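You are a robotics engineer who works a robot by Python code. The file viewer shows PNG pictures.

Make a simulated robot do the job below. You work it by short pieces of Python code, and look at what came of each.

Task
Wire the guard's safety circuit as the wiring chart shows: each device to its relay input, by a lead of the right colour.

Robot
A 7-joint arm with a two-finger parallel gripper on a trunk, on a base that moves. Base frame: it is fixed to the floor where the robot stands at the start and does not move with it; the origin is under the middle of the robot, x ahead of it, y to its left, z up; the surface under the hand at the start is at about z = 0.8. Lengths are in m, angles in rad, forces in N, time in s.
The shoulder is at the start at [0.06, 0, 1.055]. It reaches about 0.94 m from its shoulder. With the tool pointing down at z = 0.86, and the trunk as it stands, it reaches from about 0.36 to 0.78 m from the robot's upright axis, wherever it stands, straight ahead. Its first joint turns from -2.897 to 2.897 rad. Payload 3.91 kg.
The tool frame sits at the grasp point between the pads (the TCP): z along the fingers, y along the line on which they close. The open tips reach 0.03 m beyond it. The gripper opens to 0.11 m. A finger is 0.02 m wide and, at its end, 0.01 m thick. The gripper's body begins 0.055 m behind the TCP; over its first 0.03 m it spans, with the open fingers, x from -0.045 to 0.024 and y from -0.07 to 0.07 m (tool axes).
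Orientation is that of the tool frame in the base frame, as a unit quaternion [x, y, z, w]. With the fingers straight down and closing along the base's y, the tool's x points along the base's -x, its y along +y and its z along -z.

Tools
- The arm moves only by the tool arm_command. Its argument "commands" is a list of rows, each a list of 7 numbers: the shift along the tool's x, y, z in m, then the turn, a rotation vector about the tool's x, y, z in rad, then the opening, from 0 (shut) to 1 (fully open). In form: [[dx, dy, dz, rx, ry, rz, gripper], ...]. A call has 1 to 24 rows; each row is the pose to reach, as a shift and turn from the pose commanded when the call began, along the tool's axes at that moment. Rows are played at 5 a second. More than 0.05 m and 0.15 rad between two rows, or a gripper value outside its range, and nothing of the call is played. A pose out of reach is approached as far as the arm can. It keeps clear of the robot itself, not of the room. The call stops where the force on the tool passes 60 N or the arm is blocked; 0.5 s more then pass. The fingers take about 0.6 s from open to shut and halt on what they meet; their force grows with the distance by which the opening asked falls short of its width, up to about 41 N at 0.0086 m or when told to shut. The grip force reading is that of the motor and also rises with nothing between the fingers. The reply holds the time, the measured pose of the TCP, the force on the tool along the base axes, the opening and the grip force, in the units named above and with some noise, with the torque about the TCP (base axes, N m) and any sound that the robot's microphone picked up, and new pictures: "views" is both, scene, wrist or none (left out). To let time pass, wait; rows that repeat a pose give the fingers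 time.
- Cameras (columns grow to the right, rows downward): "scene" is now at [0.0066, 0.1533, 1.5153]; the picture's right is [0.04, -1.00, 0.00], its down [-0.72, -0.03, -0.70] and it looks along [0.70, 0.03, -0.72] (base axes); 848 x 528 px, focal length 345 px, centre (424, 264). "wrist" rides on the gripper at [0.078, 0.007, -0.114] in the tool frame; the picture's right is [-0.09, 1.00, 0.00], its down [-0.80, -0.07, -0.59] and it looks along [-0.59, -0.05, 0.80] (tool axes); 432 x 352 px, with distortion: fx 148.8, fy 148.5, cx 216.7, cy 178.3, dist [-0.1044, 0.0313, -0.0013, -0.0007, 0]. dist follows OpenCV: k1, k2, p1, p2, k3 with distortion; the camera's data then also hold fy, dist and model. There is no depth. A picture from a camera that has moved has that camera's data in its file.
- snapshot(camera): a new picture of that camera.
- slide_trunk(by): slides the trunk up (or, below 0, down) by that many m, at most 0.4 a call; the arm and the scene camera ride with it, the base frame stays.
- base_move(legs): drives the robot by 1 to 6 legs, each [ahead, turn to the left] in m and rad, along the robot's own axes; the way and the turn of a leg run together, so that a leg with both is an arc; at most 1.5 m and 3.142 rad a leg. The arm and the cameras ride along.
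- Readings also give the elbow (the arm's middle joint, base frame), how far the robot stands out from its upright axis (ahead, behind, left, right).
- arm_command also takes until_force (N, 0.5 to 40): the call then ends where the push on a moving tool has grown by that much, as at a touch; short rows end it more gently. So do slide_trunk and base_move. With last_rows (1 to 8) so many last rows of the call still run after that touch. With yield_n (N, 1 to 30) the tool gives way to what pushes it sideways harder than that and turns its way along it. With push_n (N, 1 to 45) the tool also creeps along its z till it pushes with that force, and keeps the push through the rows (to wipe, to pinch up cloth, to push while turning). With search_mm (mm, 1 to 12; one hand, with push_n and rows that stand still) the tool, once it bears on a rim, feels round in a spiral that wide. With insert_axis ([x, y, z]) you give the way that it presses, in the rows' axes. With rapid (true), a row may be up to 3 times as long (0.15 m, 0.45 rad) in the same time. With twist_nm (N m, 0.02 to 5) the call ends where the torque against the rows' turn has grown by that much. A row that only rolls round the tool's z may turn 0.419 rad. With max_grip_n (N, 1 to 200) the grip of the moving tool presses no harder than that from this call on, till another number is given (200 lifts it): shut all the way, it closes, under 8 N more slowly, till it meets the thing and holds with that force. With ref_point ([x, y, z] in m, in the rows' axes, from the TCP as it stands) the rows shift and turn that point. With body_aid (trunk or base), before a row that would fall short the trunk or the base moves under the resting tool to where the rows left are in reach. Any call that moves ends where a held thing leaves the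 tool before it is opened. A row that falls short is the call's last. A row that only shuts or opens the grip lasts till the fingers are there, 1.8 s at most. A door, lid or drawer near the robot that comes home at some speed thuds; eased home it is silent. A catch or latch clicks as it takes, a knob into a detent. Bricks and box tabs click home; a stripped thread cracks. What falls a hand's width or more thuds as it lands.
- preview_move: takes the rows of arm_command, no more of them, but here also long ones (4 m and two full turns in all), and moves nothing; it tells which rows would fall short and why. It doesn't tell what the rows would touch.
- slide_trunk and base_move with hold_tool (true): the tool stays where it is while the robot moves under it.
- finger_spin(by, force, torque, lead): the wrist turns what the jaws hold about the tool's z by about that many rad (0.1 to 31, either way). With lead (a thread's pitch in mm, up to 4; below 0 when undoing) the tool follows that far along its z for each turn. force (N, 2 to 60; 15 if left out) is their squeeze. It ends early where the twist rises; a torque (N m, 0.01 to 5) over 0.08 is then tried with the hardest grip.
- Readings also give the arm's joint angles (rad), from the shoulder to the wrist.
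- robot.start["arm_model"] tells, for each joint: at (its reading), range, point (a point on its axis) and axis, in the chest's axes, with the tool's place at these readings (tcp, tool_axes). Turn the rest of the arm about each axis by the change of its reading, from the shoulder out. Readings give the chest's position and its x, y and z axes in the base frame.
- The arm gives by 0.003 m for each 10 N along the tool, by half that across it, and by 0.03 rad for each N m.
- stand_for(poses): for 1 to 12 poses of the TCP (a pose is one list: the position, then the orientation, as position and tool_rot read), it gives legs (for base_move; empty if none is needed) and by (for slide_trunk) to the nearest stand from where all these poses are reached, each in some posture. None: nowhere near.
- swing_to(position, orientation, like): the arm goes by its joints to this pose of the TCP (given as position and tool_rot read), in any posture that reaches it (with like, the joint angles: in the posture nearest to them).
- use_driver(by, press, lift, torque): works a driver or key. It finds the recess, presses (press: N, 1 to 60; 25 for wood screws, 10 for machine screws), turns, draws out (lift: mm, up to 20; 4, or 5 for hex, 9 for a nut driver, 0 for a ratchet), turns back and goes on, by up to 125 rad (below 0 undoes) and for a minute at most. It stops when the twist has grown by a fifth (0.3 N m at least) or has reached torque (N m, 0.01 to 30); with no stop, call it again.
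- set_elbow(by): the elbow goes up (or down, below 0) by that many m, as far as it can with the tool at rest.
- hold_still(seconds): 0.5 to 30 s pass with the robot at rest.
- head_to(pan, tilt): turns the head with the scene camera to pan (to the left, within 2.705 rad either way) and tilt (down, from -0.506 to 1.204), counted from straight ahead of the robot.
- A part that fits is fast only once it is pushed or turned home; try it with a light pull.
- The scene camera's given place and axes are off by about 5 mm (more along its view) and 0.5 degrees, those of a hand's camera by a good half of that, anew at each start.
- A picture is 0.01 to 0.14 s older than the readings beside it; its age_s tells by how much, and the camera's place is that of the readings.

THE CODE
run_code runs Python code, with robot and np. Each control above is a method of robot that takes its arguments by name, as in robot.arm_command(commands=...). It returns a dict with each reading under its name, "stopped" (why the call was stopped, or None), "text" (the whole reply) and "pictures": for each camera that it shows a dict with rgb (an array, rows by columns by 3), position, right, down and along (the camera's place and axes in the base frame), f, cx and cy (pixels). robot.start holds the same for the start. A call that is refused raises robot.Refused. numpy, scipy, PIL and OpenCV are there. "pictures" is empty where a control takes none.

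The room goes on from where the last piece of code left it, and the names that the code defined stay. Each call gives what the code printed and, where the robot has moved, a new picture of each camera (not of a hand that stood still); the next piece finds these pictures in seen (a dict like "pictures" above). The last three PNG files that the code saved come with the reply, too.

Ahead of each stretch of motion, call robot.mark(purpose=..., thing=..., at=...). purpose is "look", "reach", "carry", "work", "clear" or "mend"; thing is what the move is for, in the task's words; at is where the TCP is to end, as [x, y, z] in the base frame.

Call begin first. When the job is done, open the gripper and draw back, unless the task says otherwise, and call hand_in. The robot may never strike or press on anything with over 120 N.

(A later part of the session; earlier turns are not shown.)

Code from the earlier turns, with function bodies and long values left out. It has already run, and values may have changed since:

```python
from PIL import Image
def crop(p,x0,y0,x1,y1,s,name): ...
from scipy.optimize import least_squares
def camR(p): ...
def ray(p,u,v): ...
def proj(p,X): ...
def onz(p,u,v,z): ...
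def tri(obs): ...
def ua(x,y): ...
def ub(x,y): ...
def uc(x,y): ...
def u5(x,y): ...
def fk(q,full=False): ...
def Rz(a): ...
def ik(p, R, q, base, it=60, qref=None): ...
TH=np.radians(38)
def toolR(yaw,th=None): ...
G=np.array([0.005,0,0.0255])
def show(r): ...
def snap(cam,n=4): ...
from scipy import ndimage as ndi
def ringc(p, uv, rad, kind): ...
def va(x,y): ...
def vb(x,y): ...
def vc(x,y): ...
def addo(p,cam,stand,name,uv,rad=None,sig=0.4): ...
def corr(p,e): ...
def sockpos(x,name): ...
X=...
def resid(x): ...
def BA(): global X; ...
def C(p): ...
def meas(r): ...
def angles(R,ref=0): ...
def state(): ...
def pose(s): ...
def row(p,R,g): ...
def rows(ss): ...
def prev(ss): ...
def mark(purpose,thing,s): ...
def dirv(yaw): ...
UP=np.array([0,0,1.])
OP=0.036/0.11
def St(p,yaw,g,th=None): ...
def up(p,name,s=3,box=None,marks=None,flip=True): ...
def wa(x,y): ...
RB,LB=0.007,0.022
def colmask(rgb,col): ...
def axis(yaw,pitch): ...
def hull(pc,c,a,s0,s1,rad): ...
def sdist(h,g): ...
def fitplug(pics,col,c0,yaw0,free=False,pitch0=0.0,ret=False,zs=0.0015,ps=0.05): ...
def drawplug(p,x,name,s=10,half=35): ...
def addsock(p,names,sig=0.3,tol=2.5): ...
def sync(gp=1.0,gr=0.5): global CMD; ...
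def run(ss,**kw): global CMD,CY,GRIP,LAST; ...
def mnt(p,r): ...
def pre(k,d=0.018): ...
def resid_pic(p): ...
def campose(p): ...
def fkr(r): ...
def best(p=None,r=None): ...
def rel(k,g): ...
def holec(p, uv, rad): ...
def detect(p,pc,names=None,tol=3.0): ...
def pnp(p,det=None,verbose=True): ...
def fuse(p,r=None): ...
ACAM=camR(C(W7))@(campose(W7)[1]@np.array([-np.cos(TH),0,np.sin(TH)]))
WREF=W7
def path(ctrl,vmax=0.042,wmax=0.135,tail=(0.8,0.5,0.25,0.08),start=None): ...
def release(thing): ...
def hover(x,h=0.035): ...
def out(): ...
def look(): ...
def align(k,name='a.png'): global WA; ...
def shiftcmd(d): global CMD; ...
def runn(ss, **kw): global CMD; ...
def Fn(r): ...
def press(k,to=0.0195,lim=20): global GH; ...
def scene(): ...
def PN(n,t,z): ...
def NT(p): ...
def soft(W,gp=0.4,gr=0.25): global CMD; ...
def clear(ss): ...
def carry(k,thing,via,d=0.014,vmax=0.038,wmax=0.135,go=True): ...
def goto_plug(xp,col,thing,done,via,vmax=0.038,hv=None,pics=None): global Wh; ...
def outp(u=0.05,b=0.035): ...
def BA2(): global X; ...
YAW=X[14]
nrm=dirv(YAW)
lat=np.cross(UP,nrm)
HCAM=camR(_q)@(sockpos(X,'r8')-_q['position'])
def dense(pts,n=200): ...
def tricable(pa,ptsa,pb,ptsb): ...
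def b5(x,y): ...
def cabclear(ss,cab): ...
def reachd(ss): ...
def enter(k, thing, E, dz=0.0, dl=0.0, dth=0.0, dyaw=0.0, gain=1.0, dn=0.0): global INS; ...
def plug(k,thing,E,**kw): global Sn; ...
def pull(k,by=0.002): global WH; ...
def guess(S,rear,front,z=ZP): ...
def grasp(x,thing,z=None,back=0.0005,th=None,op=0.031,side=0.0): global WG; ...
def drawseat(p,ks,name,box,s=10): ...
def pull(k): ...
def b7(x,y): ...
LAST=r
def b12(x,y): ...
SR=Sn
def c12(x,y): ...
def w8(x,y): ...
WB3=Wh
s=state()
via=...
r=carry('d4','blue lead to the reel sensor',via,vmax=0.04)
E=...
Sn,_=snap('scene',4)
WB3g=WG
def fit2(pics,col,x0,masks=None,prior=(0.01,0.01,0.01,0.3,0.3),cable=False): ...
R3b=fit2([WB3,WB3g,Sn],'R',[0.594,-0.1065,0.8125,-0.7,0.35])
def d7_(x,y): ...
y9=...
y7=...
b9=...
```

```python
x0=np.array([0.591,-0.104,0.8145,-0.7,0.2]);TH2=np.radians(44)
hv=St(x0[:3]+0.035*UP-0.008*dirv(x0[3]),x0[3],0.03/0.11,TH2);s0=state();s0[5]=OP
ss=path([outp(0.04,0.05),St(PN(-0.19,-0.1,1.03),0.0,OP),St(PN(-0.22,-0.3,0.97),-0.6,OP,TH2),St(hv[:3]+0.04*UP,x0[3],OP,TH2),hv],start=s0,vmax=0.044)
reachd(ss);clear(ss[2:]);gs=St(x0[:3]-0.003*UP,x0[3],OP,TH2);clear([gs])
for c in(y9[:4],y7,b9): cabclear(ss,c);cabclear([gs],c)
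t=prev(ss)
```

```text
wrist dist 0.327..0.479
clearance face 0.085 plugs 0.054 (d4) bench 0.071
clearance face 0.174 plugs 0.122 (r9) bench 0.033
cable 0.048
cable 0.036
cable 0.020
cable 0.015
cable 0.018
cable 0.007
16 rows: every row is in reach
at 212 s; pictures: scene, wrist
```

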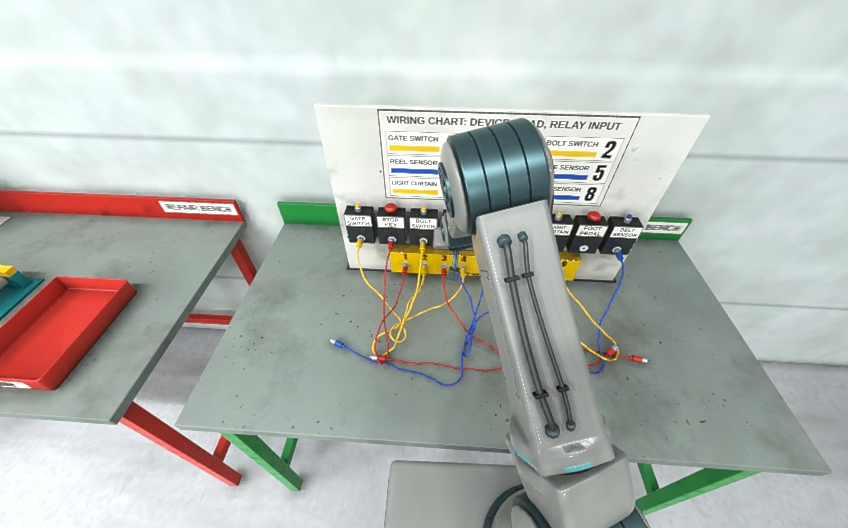

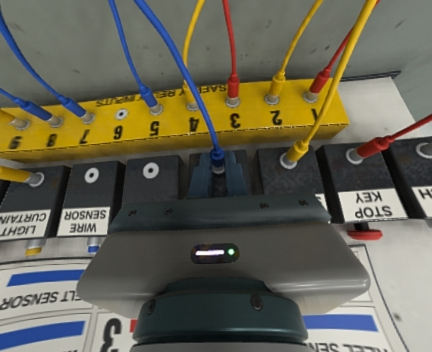

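```python
SR2=Sn
release('blue lead in the reel sensor');mark('reach','third red lead, first plug',hv);r=run(ss);print(r['elbow'])
Wh=look();Sn=scene();print(Wh['g']-hv[:3]);up(Wh,'b.png',14,(175,100,265,170))
```

```text
t 212.8 grip pt [0.6966 0.334  0.9703] err mm [-0.6  0.3  0.9] rot err [ 0.001 -0.001  0.003] F [0.7, 0.7, 0.1] open 0.0361 0.0 q [-0.422, 0.695, -0.274, 1.861, 0.077, -0.038, 0.213]
  >> ['mean force: [1.08, 0.05, -1.29]']
t 216.6 grip pt [ 0.5849 -0.0987  0.8476] err mm [ 0.1  0.1 -1.8] rot err [0.004 0.003 0.001] F [-0.9, -0.4, 1.2] open 0.0302 0.1 q [0.072, 0.939, -0.447, 2.244, 0.18, -0.62, 0.518]
[0.437, 0.127, 1.3443]
[ 0.0007  0.0005 -0.0024]
at 217 s; pictures: scene, wrist, b.png
```

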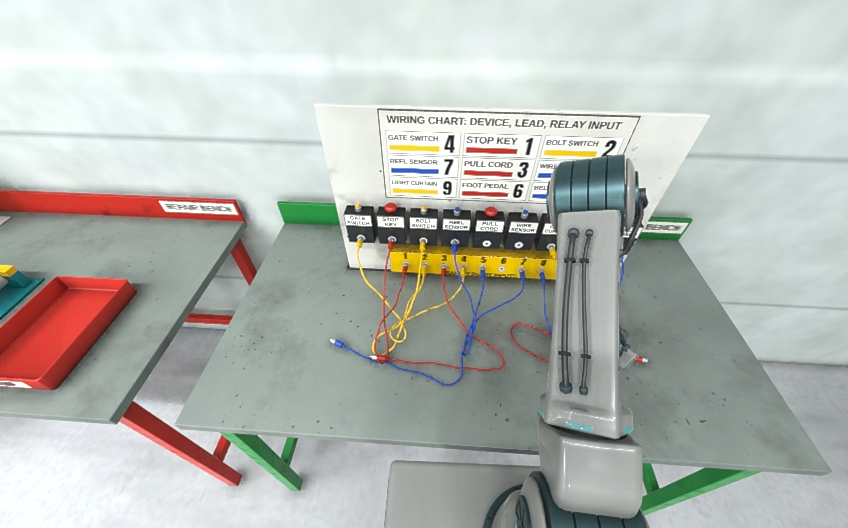

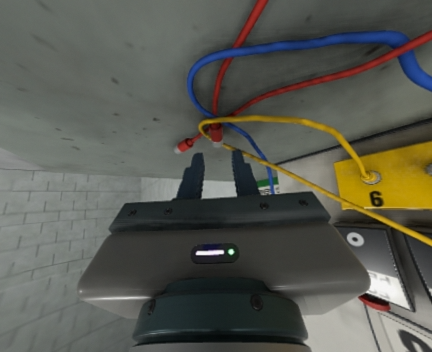

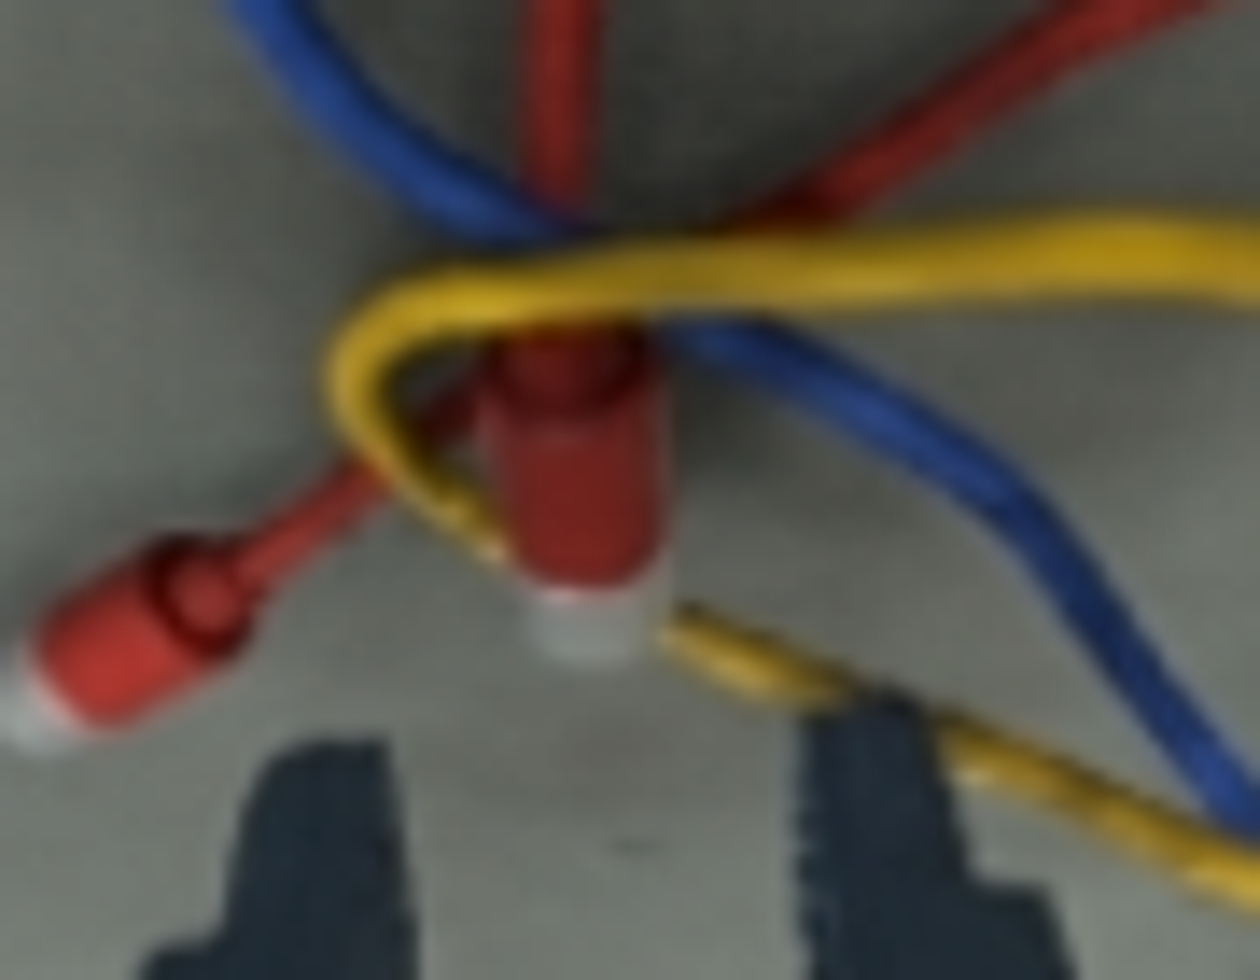

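```python
def edgepts(pc,x):
    a=axis(x[3],x[4]);out=[]
    for s,rad in[(-0.011,0.0068),(0.011,0.007),(0.0225,0.0066)]:
        c=x[:3]+a*s;v=pc['position']-c;v-=a*(v@a);out.append(c+rad*v/np.linalg.norm(v))
    return proj(pc,np.array(out))
def w14(x,y): return (175+x/14-.5,100+y/14-.5)
def g8(x,y): return (170+x/8-.5,80+y/8-.5)
feat=[(Wh,[w14(570,415),w14(585,588),w14(590,663)],0.4),(WB3,[w8(655,530),w8(682,629),w8(693,676)],0.5),(WB3g,[g8(722,612),g8(760,708),g8(772,745)],0.6),(SR2,[c12(468,402),c12(520,347),c12(560,313)],0.6)]
def ff(v):
    r=[]
    for i,(p,uv,sg) in enumerate(feat): o=v[5+2*i:7+2*i];r+=list(((edgepts(C(p),v[:5])+o-np.array(uv))/sg).ravel())+list(o/0.5)
    return np.array(r)
s=least_squares(ff,np.r_[x0,np.zeros(8)],x_scale=[.001,.001,.001,.05,.05]+[1]*8);R3b=s.x[:5];print(R3b,np.sqrt(np.diag(np.linalg.inv(s.jac.T@s.jac)))[:5],np.round(s.fun,1))
Image.fromarray(np.hstack([drawplug(Wh,R3b,None,10,25),drawplug(WB3,R3b,None,10,25),drawplug(SR2,R3b,None,25,10)])).save('c.png')
a=dirv(R3b[3]);l=dirv(R3b[3]+np.pi/2)
for nm,pa,pb in[('tip',w14(355,375),[c12(500,490),c12(545,470),c12(575,425),c12(580,370)]),('tip2',w14(420,475),[c12(545,470),c12(575,425),c12(580,370),c12(560,310)]),('rear',w14(570,295),[c12(300,400),c12(380,450),c12(440,480),c12(500,490)]),('front left',w14(760,680),[c12(560,310),c12(520,255),c12(440,180),c12(345,85)])]:
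    P_=tricable(Wh,[pa],SR2,pb)[0]-R3b[:3];print(nm,np.round([P_@a*1000,P_@l*1000,P_[2]*1000],1))
```

```text
[ 0.59   -0.104   0.8136 -0.7137  0.2313] [0.0018 0.0017 0.0012 0.0131 0.0197] [-0.8  0.2 -0.3  0.3  0.2 -0.1  1.1 -0.4 -0.8 -0.3  0.2  0.3  0.8 -0.4 -0.2  0.4  1.9  0.  -0.2 -0.2 -0.3  0.1 -1.2  0.1 -1.7  1.   1.3 -0.1  0.8  0.2 -0.4
 -0.9]
[-0.231 -0.332] 0.805 0.0
tip [  1.5 -17.2  -8.9]
[-0.218 -0.343] 0.806 0.0
tip2 [ 17.2 -13.7  -7.1]
[-0.238 -0.291] 0.821 0.0
rear [-35.6   2.3   7.6]
[-0.189 -0.331] 0.826 0.0
front left [25.3 16.6 12.3]
at 217 s; pictures: c.png
```

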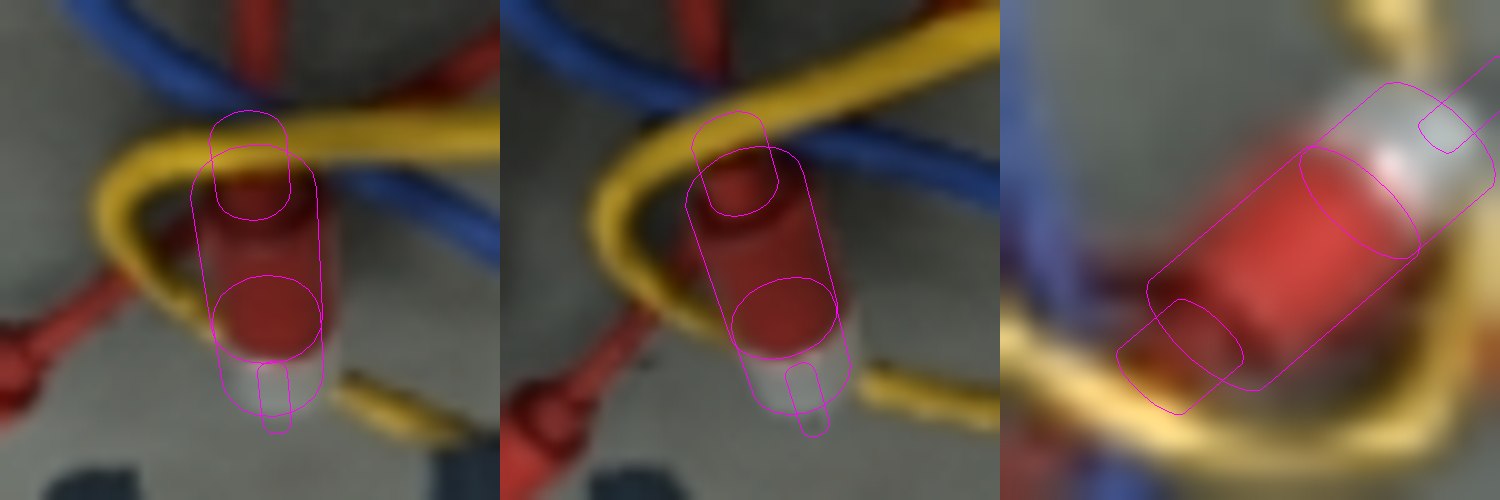

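```python
TH2=np.radians(46);xg=R3b.copy();xg[:3]+=0.0006*l
soft(Wh,0.6);WR=Wh
r=grasp(xg,'third red lead, first plug',z=0.8134,back=0.001,th=TH2,op=0.024);soft(WG,0.6)
up(WG,'b.png',14,(175,120,265,190));Sn=scene()
```

```text
t 218.3 grip pt [ 0.5896 -0.1045  0.8147] err mm [ 0.  -1.6  1.3] rot err [-0.     0.003  0.001] F [-0.6, 0.8, 0.4] open 0.0132 40.8 q [0.072, 1.054, -0.431, 2.192, 0.237, -0.693, 0.536]
grasp at [ 0.5895 -0.103   0.8133] vs [ 0.5896 -0.1029  0.8134] elbow [0.4586, 0.1304, 1.3071]
at 219 s; pictures: scene, wrist, b.png
```

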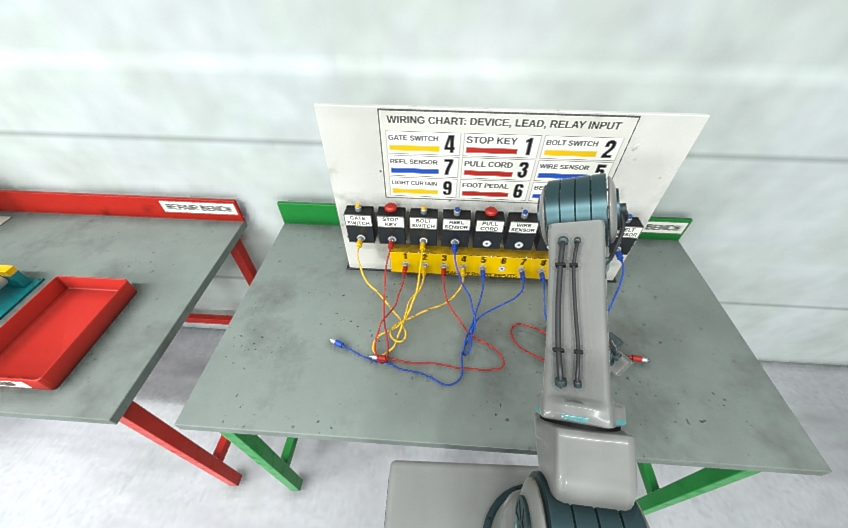

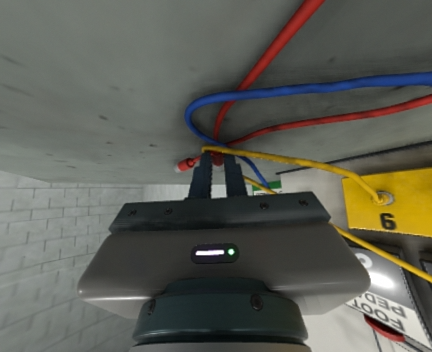

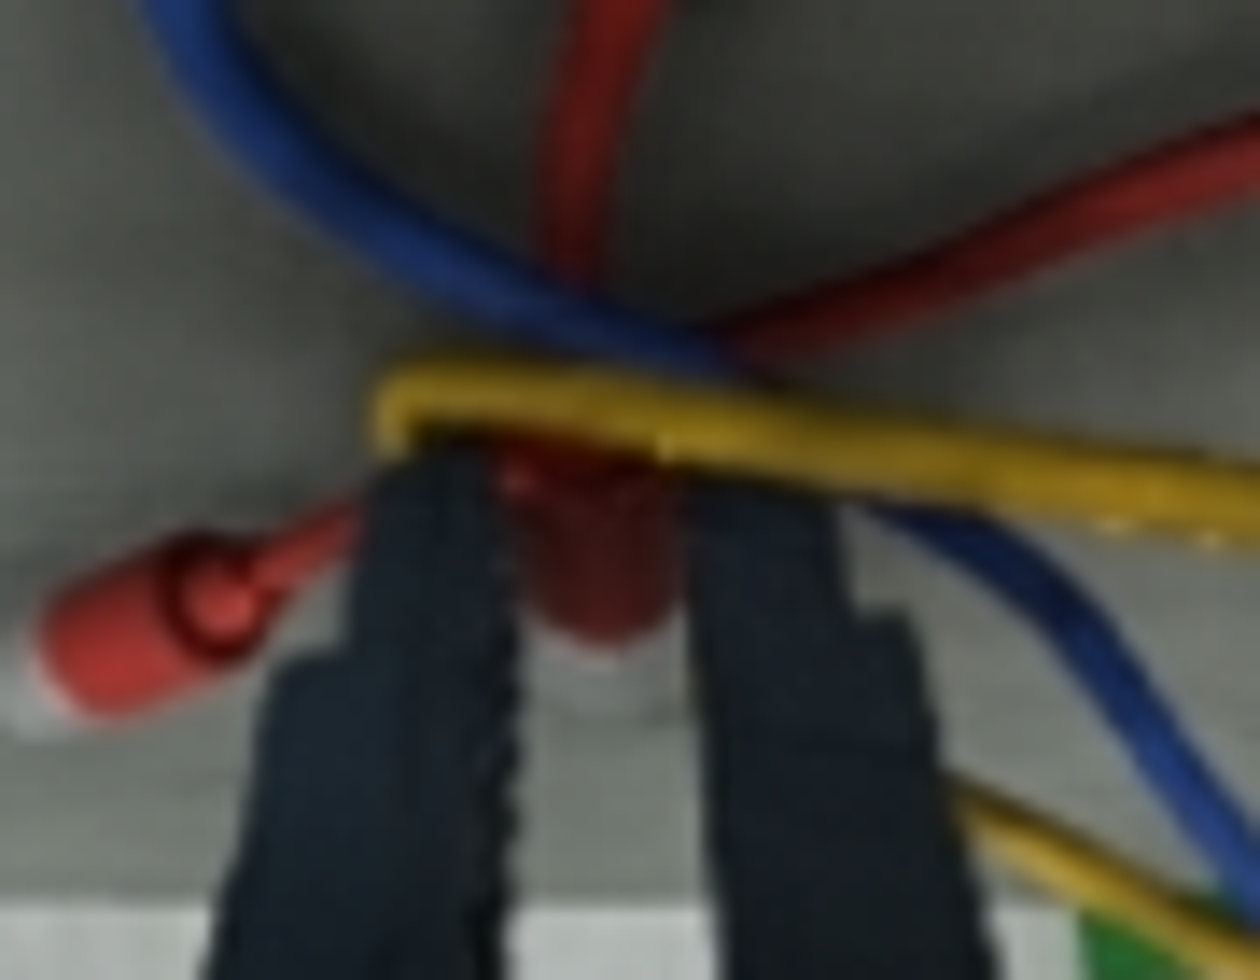

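```python
s=state();TH3=np.radians(30)
t=St(sockpos(X,'r6')-nrm*(0.035+0.02),YAW,0,TH3)
via=[St(s[:3]+0.025*UP+0.012*dirv(s[3]),s[3],0,s[4]),St(PN(-0.215,-0.335,0.93),-0.6,0,np.radians(40)),St(PN(-0.19,-0.2,0.99),-0.25,0,TH3),St(PN(-0.14,-0.06,0.95),YAW,0,TH3),St(sockpos(X,'r6')-nrm*0.085+0.01*UP,YAW,0,TH3),t]
ss=path(via,vmax=0.033,tail=(0.75,0.5,0.28,0.12,0.03));reachd(ss);c=clear(ss);tx=prev(ss)
for cb in(y7,b9): cabclear(ss[2:],cb)
if c>0.008 and 'every row' in tx:
    mark('carry','red lead to relay input 6',t);r=run(ss);E=align('r6');Sn,_=snap('scene',4);up(WA,'b.png',20,(190,135,250,190))
```

```text
wrist dist 0.372..0.484
clearance face 0.040 plugs 0.019 (r5) bench 0.045
19 rows: every row is in reach
cable 0.037
cable 0.034
t 223.3 grip pt [0.6953 0.1862 0.875 ] err mm [-0.5 -2.2  0.4] rot err [ 0.002 -0.003 -0.001] F [-0.6, -0.9, 0.0] open 0.0132 40.6 q [0.066, 0.813, -0.016, 1.913, -0.337, -0.117, 0.297]
pnp ['d8'] [-0.2 -0.1 -0.2 -0.  -0.3  0.1] rms 0.03
tip by picture (n,lat,z) mm [-21.7  -1.9  -4.7] axis err -0.001 -0.136 | grip by readings [-55.5  -1.6  -0.6] cmd [-55.  -0.   0.]
at 223 s; pictures: scene, wrist, a.png, b.png
```

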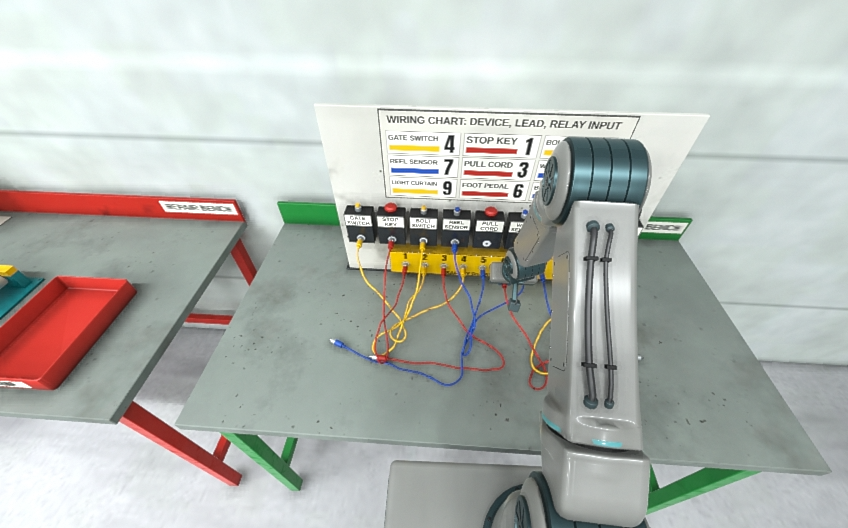

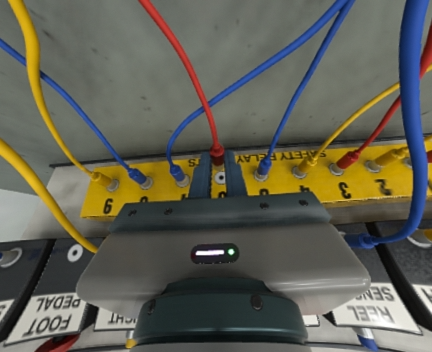

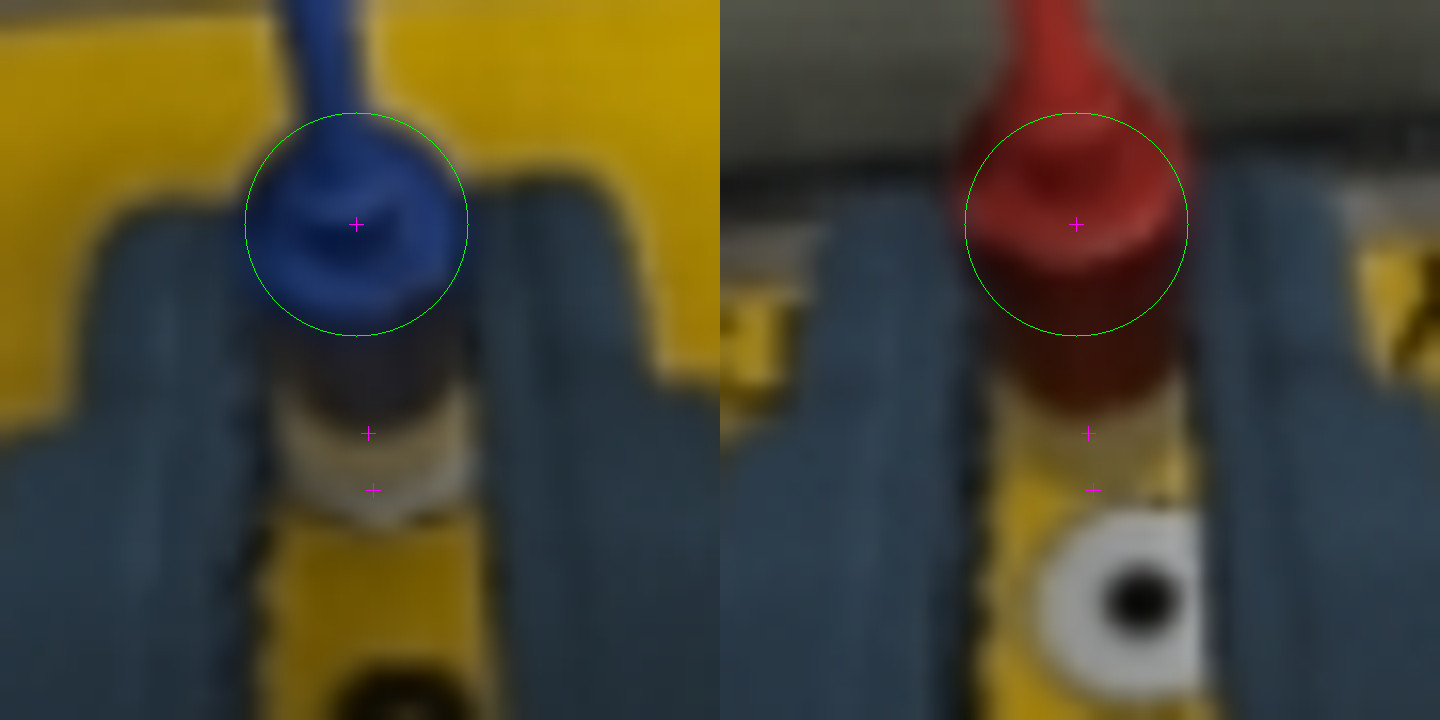

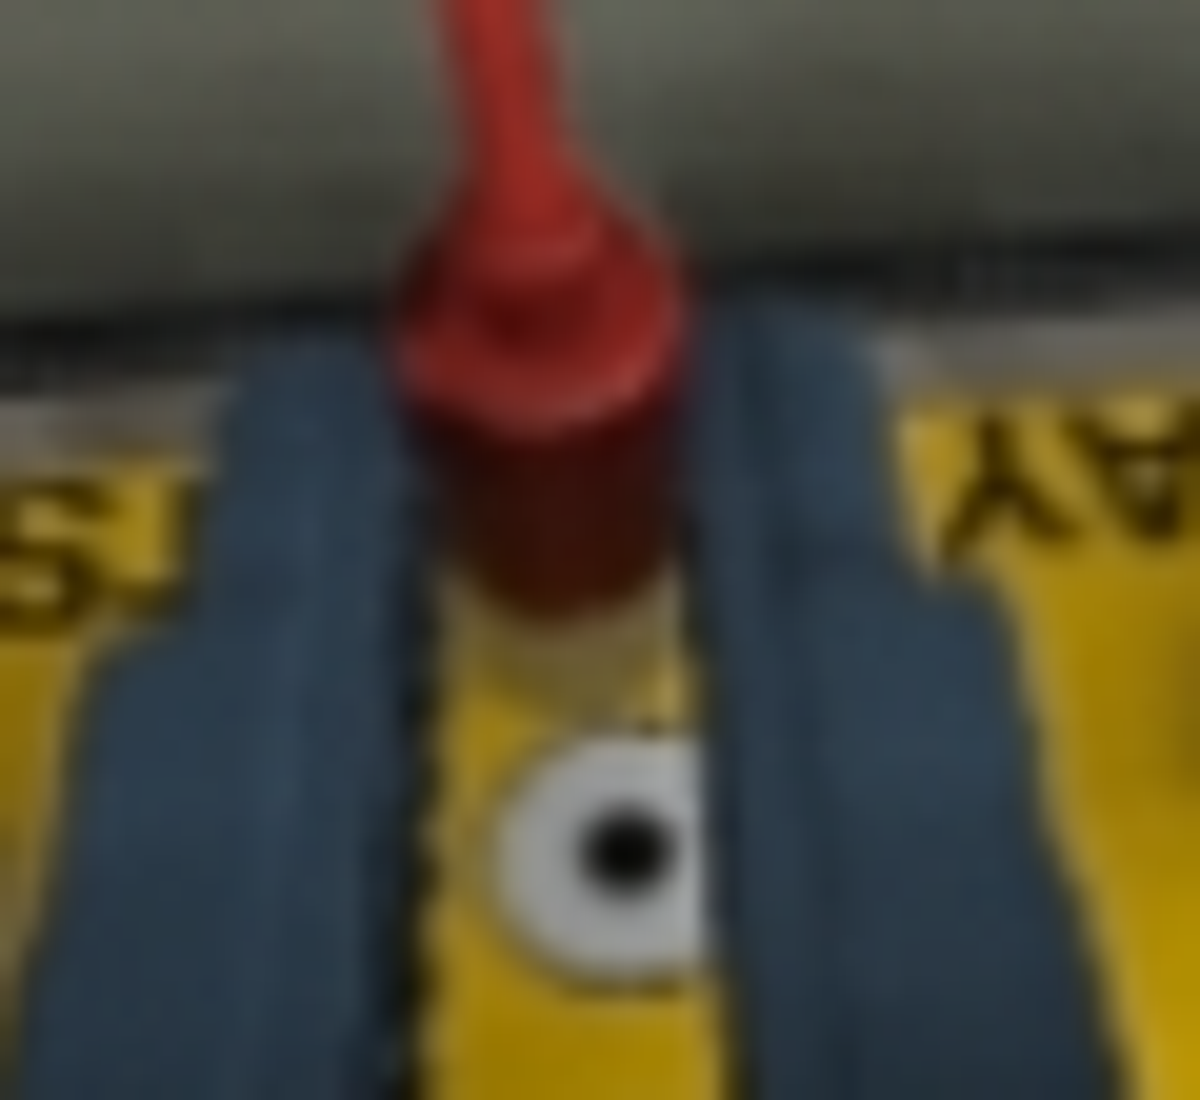

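```python
def a16(x,y): return (195+x/16-.5,140+y/16-.5)
def inhand(W,vs,prior=(0.002,0.0015),mean=(0,0)):
    # pose of the plug in the tool frame from the rows of its three top edges, against the reference grip
    def model(v,Wp):
        pc=C(Wp);pm,Rm=campose(Wp);f=Rm@np.array([-np.cos(TH),0,np.sin(TH)]);u=Rm@np.array([-np.sin(TH),0,-np.cos(TH)])
        c=pm+Rm@G+f*(0.0012+v[0])+u*v[1];a=f*np.cos(v[2])+u*np.sin(v[2])
        return edgepts(pc,np.r_[c,np.arctan2(a[1],a[0]),np.arcsin(a[2])])[:,1]
    ref=np.array([a16(0,y)[1] for y in(318,433,490)]);bias=ref-model(np.zeros(3),WREF)
    obs=np.array([a16(0,y)[1] for y in vs])
    s=least_squares(lambda v:np.r_[(model(v,W)+bias-obs)/[0.35,0.3,0.5],(v[:2]-mean)/prior],np.zeros(3),x_scale=[.001,.001,.05])
    print('bias',bias,'dn,dz,pitch',s.x,'+-',np.sqrt(np.diag(np.linalg.inv(s.jac.T@s.jac))),s.fun);return s.x
v=inhand(WA,(268,418,490),mean=(-0.0003,0))
det={'r6':(np.array([190+627/20-.5,135+852/20-.5]),0.2)};det.update(detect(WA,C(WA)))
q=pnp(WA,det)
def tipinfo(q,v,k):
    Cq=camR(q);f=ACAM/np.linalg.norm(ACAM);u=camR(C(WREF))@(campose(WREF)[1]@np.array([-np.sin(TH),0,-np.cos(TH)]))
    c=HCAM-0.0225*f+v[0]*f+v[1]*u;a=f*np.cos(v[2])+u*np.sin(v[2]);tip=q['position']+Cq.T@(c+0.0335*a);a=Cq.T@a;d=tip-sockpos(X,k)
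    e=np.array([d@nrm,d@lat,d[2]]);print('tip',np.round(e*1000,1),'axis lat, up',round(a@lat,3),round(a[2],3));return e,a
e,a=tipinfo(q,v,'r6')
```

```text
bias [0.5245 0.0821 0.7476] dn,dz,pitch [-0.0013 -0.0014  0.0979] +- [0.0018 0.0007 0.0203] [ 0.1139  0.0676  0.0948 -0.5052 -0.9531]
pnp ['r6', 'd8'] [ 0.2  0.3 -0.3 -0.6  0.1  2.2] rms 0.28
tip [-22.7  -1.5  -2.1] axis lat, up -0.001 -0.038
at 223 s; pictures: none, as the robot has not moved
```

```python
E2=np.array([e[0]-v[0],e[1],e[2]-a[2]*0.0335-v[1]]);print(E2)
dth=(TH3-a[2])-TH;print(np.degrees(TH+dth));clear([St(sockpos(X,'r6')-nrm*0.021,YAW,0,TH+dth)])
plug('r6','red lead into relay input 6',E2,dz=v[1],dn=v[0],dth=dth,gain=0.9)
up(WH,'a.png',6,(60,100,380,230))
```

```text
[-0.0214 -0.0015  0.0006]
32.166144277291025
clearance face 0.007 plugs 0.019 (r5) bench 0.130
t 225.0 grip pt [0.7208 0.1931 0.8765] err mm [-2.4 -1.   0.5] rot err [-0.002  0.005 -0.005] F [-4.1, -3.7, 0.0] open 0.0132 41.0 q [0.052, 0.846, -0.023, 1.836, -0.325, -0.103, 0.3]
depth mm 3.8 Fn -4.8 [-29.    0.6   1.7]
t 226.0 grip pt [0.7278 0.196  0.8782] err mm [-8.4 -0.7  2.3] rot err [-0.005  0.013 -0.004] F [-17.6, -6.1, 2.7] open 0.0132 40.4 q [0.065, 0.859, -0.007, 1.799, -0.33, -0.063, 0.3]
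  >> ['heard: snap']
home? [-23.2   0.1   2.5] Fn -18.5 True
t 226.9 grip pt [0.7267 0.1945 0.8757] err mm [ 1.6  0.1 -0.4] rot err [-0.    -0.007 -0.007] F [6.1, -1.9, -2.8] open 0.0132 41.4 q [0.049, 0.852, -0.028, 1.826, -0.321, -0.11, 0.3]
pull [-23.5  -0.7   0.9] Fn 5.6 socket in camera - ref mm [ 1.   0.6 -0.1]
at 227 s; pictures: scene, wrist, a.png
```

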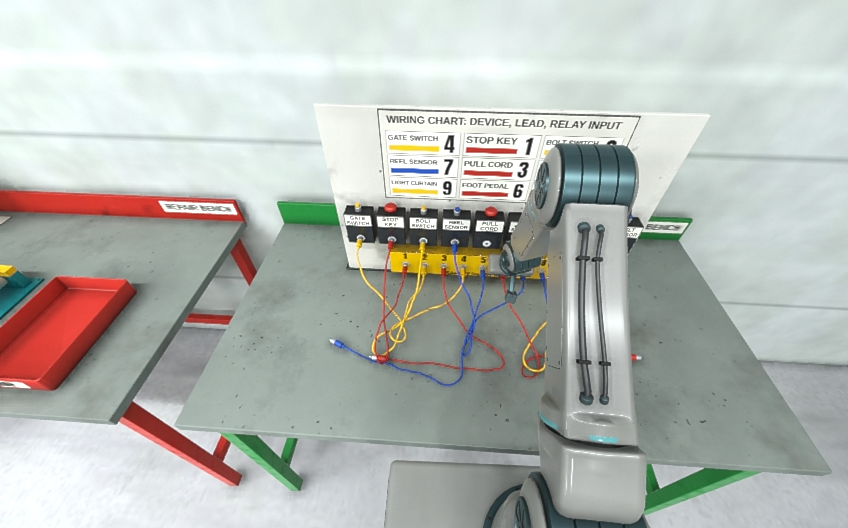

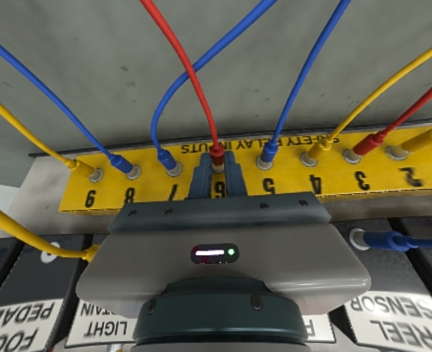

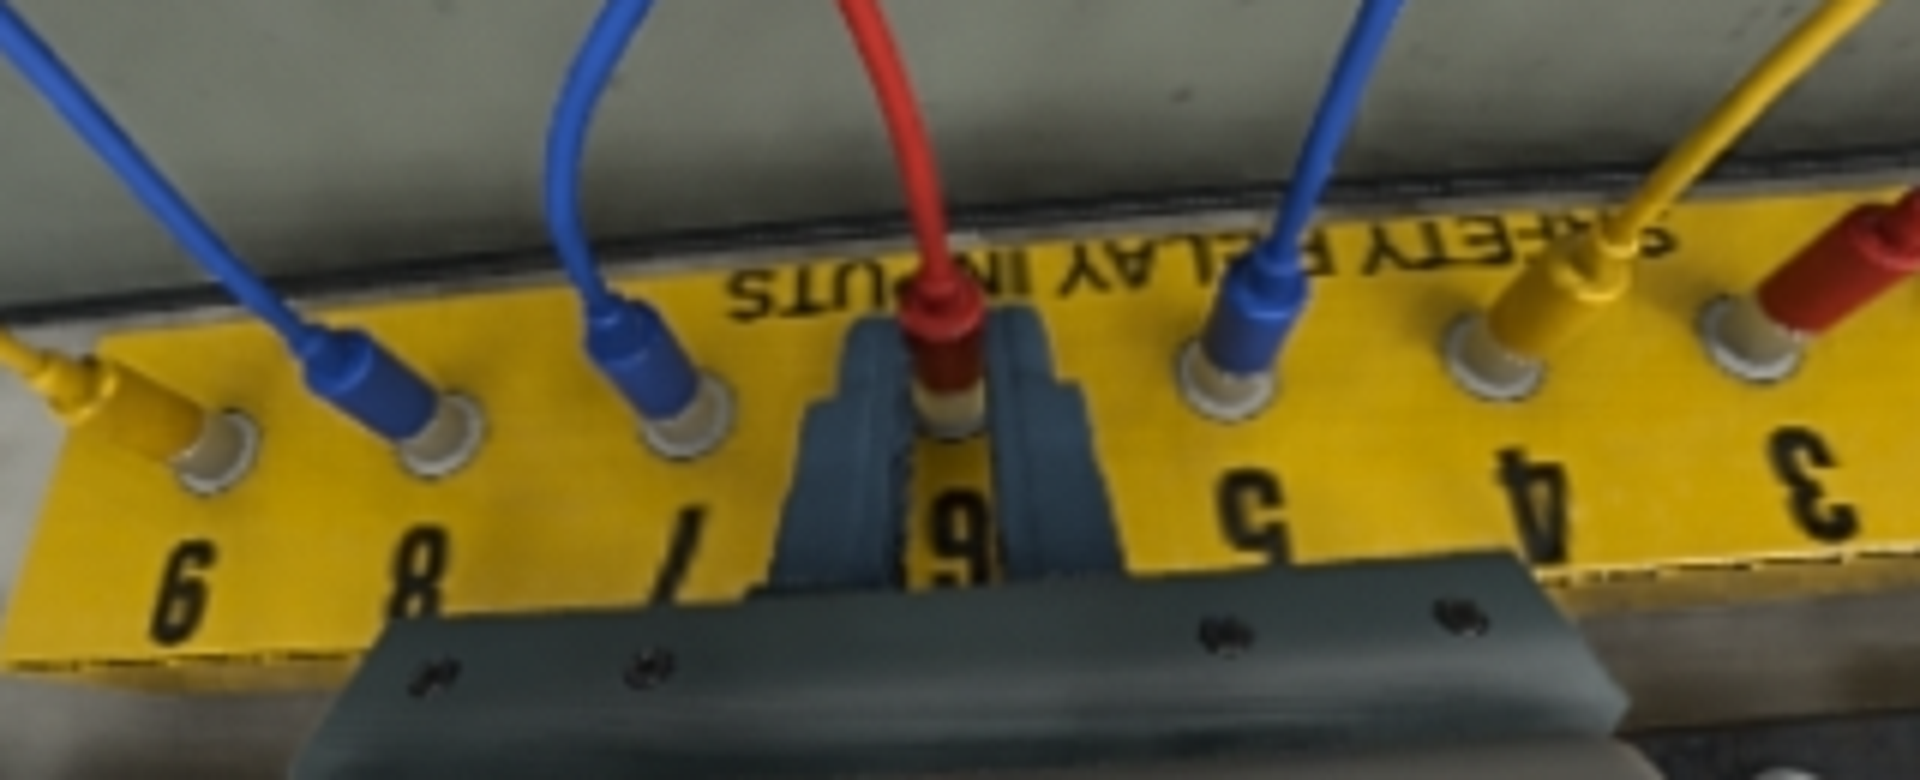

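```python
def e12(x,y): return (320+x/12-.5,310+y/12-.5)
g=guess(Sn,e12(265,425),e12(118,352));xp=fitplug([Sn],'B',g[:3],g[3]);print(g,NT(xp))
xp=goto_plug(xp,'B','third blue lead, second plug','red lead in relay input 6',[St(state()[:3]+0.05*UP-0.05*nrm,YAW,OP),St(PN(-0.19,-0.03,1.02),0.3,OP),St(PN(-0.24,0.3,0.98),1.0,OP)],vmax=0.044,pics=[])
print(LAST['elbow']);Sn,_=snap('scene',4);crop(Sn,490,270,680,410,7,'b.png');up(Wh,'c.png',4,(60,0,372,200))
```

```text
plug [0.4305 0.575  0.8072] yaw 1.357 pitch 0.000 rms 0.40
[0.4314 0.5767 0.8072 1.3664] [-0.236  0.376]
clearance face 0.090 plugs 0.079 (r6) bench 0.081
clearance face 0.176 plugs 0.130 (d1) bench 0.047
17 rows: every row is in reach
t 228.2 grip pt [0.7268 0.1947 0.8756] err mm [ 1.7  0.3 -0.5] rot err [-0.002 -0.007 -0.008] F [-0.5, 0.3, -0.1] open 0.0363 0.0 q [0.049, 0.855, -0.026, 1.82, -0.321, -0.106, 0.298]
  >> ['mean force: [-0.14, 0.09, -0.08]']
t 232.0 grip pt [0.4268 0.5629 0.8439] err mm [-0.8  1.7  1.7] rot err [-0.003 -0.004 -0.   ] F [0.2, -0.4, -0.2] open 0.0363 0.0 q [-0.473, 0.899, 0.201, 2.007, -0.513, -0.372, -0.037]
[-0.0008  0.0016  0.0015]
plug [0.4318 0.5784 0.8072] yaw 1.363 pitch 0.000 rms 0.26
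[0.354, 0.3025, 1.3566]
at 232 s; pictures: scene, wrist, a.png, b.png, c.png
```

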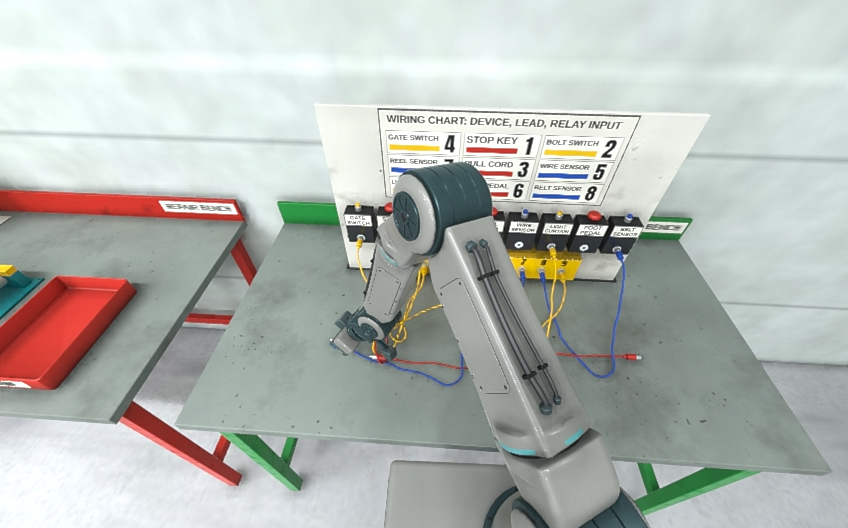

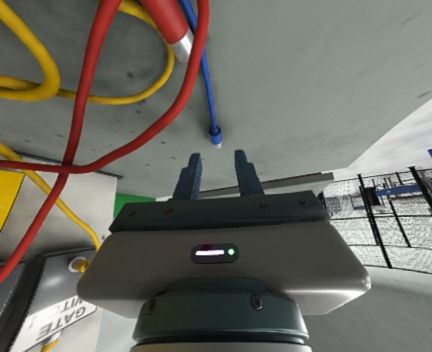

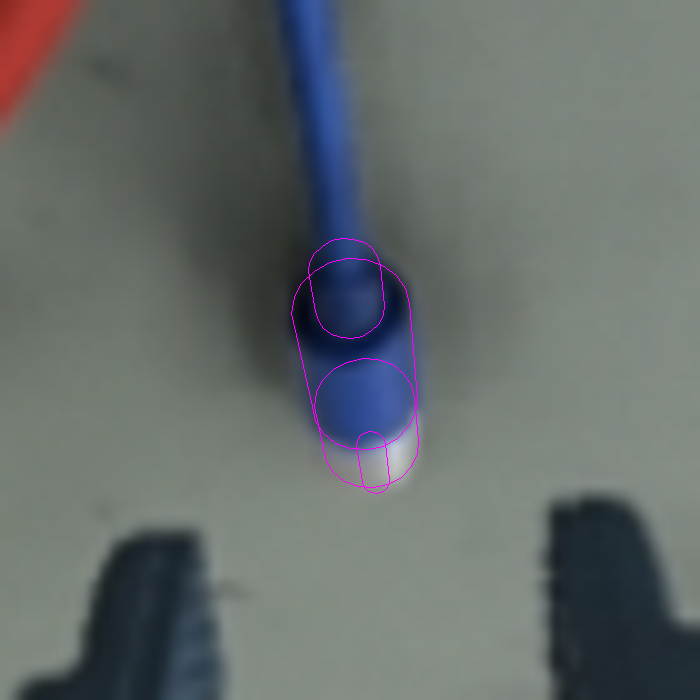

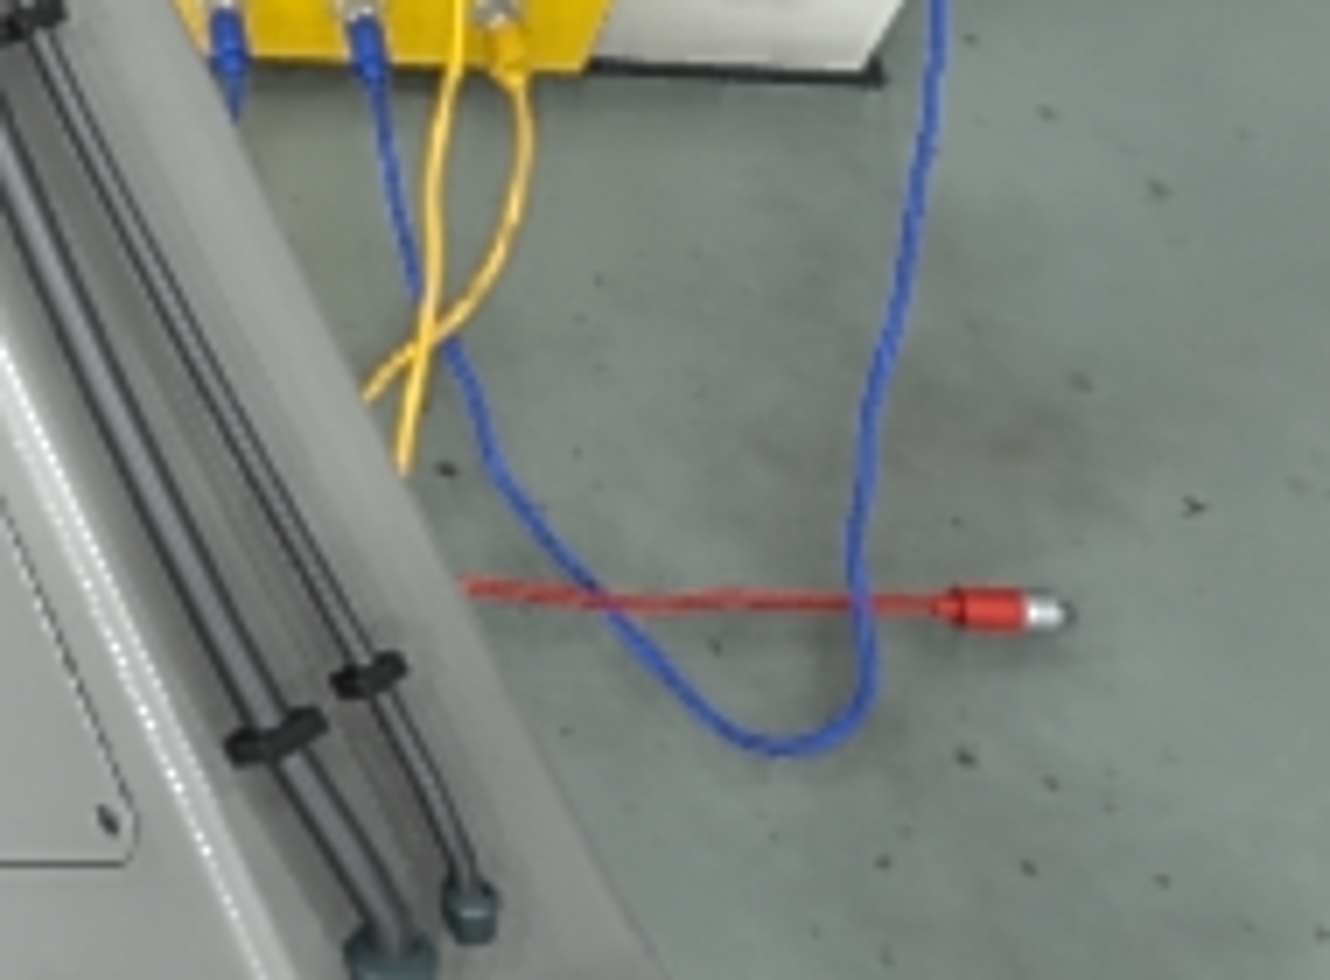

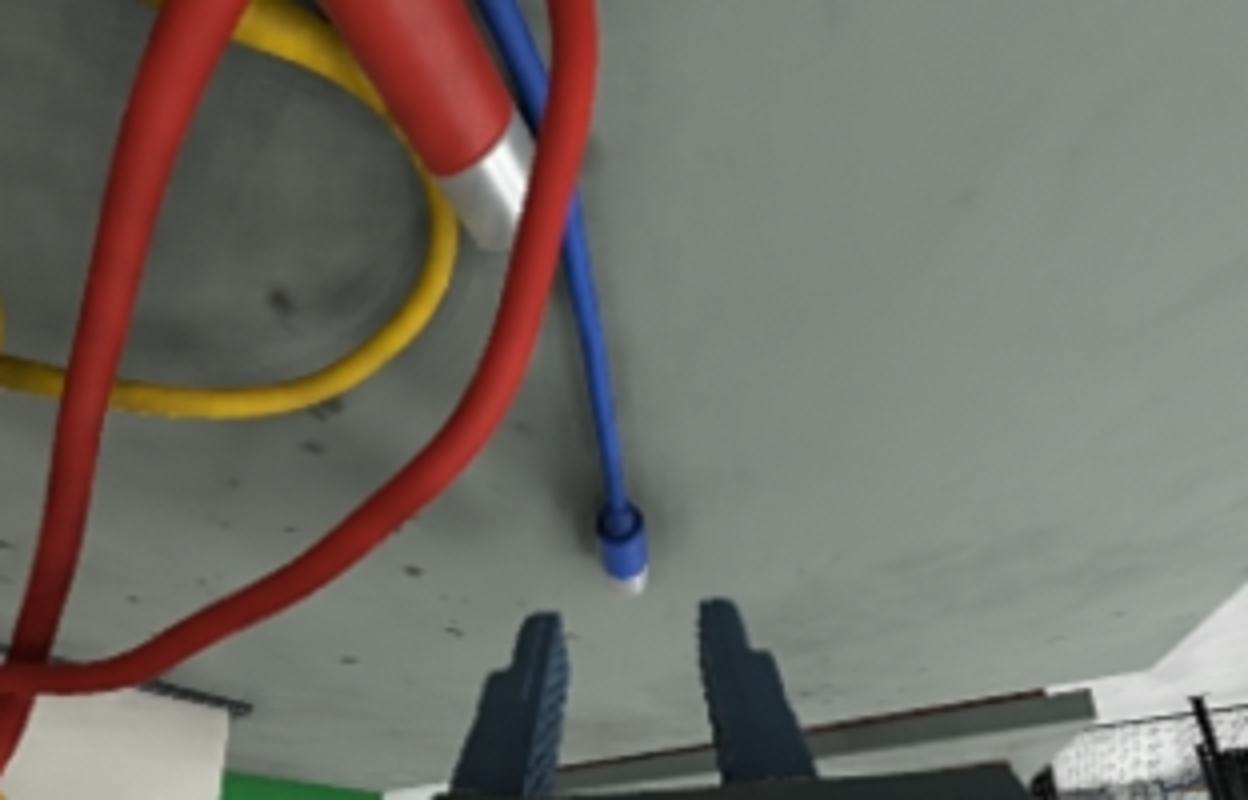

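```python
SR=Sn;WL=Wh
soft(Wh,0.5);r=grasp(xp,'third blue lead, second plug',back=0.0015);soft(WG,0.6);WL2=WG
if 0.012<r['opening']<0.015 and r['contact_force'][2]<5 and WG['g'][2]<0.8097:
    s=state();via=[St(s[:3]+0.03*UP-0.04*nrm+0.01*lat,s[3],0),St(PN(-0.32,0.39,0.9),1.0,0),St(PN(-0.22,0.27,1.0),0.5,0),St(PN(-0.15,0.05,1.03),YAW,0),St(PN(-0.14,-0.085,0.99),YAW,0)]
    reachd(path(via));r=carry('d6','blue lead to the wire sensor',via,vmax=0.042)
    if r: E=align('d6');print(r['elbow'])
```

```text
t 233.7 grip pt [0.4302 0.5791 0.8071] err mm [-1.3  2.3 -0.5] rot err [-0.003 -0.001  0.003] F [-2.0, -0.2, 3.7] open 0.014 40.9 q [-0.494, 1.005, 0.19, 1.916, -0.511, -0.382, -0.051]
grasp at [0.4304 0.5782 0.8067] vs [0.4315 0.5769 0.8076] elbow [0.3646, 0.3224, 1.3204]
wrist dist 0.361..0.468
clearance face 0.036 plugs 0.049 (d7) bench 0.087
22 rows: every row is in reach
t 238.4 grip pt [0.708  0.1589 0.9702] err mm [ 0.8 -1.6  0.5] rot err [0.005 0.004 0.002] F [0.4, 0.2, -0.2] open 0.0136 41.6 q [0.229, 0.614, 0.101, 1.993, -0.255, -0.124, 0.122]
pnp ['d5', 'd8'] [ 0.3 -0.5 -0.6  0.4  0.2  0.3] rms 0.09
tip by picture (n,lat,z) mm [-15.8  -1.    0.3] axis err 0.002 -0.002 | grip by readings [-49.5  -1.3   0.1] cmd [-49.   0.   0.]
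[0.362, 0.0952, 1.4368]
at 238 s; pictures: scene, wrist, a.png
```

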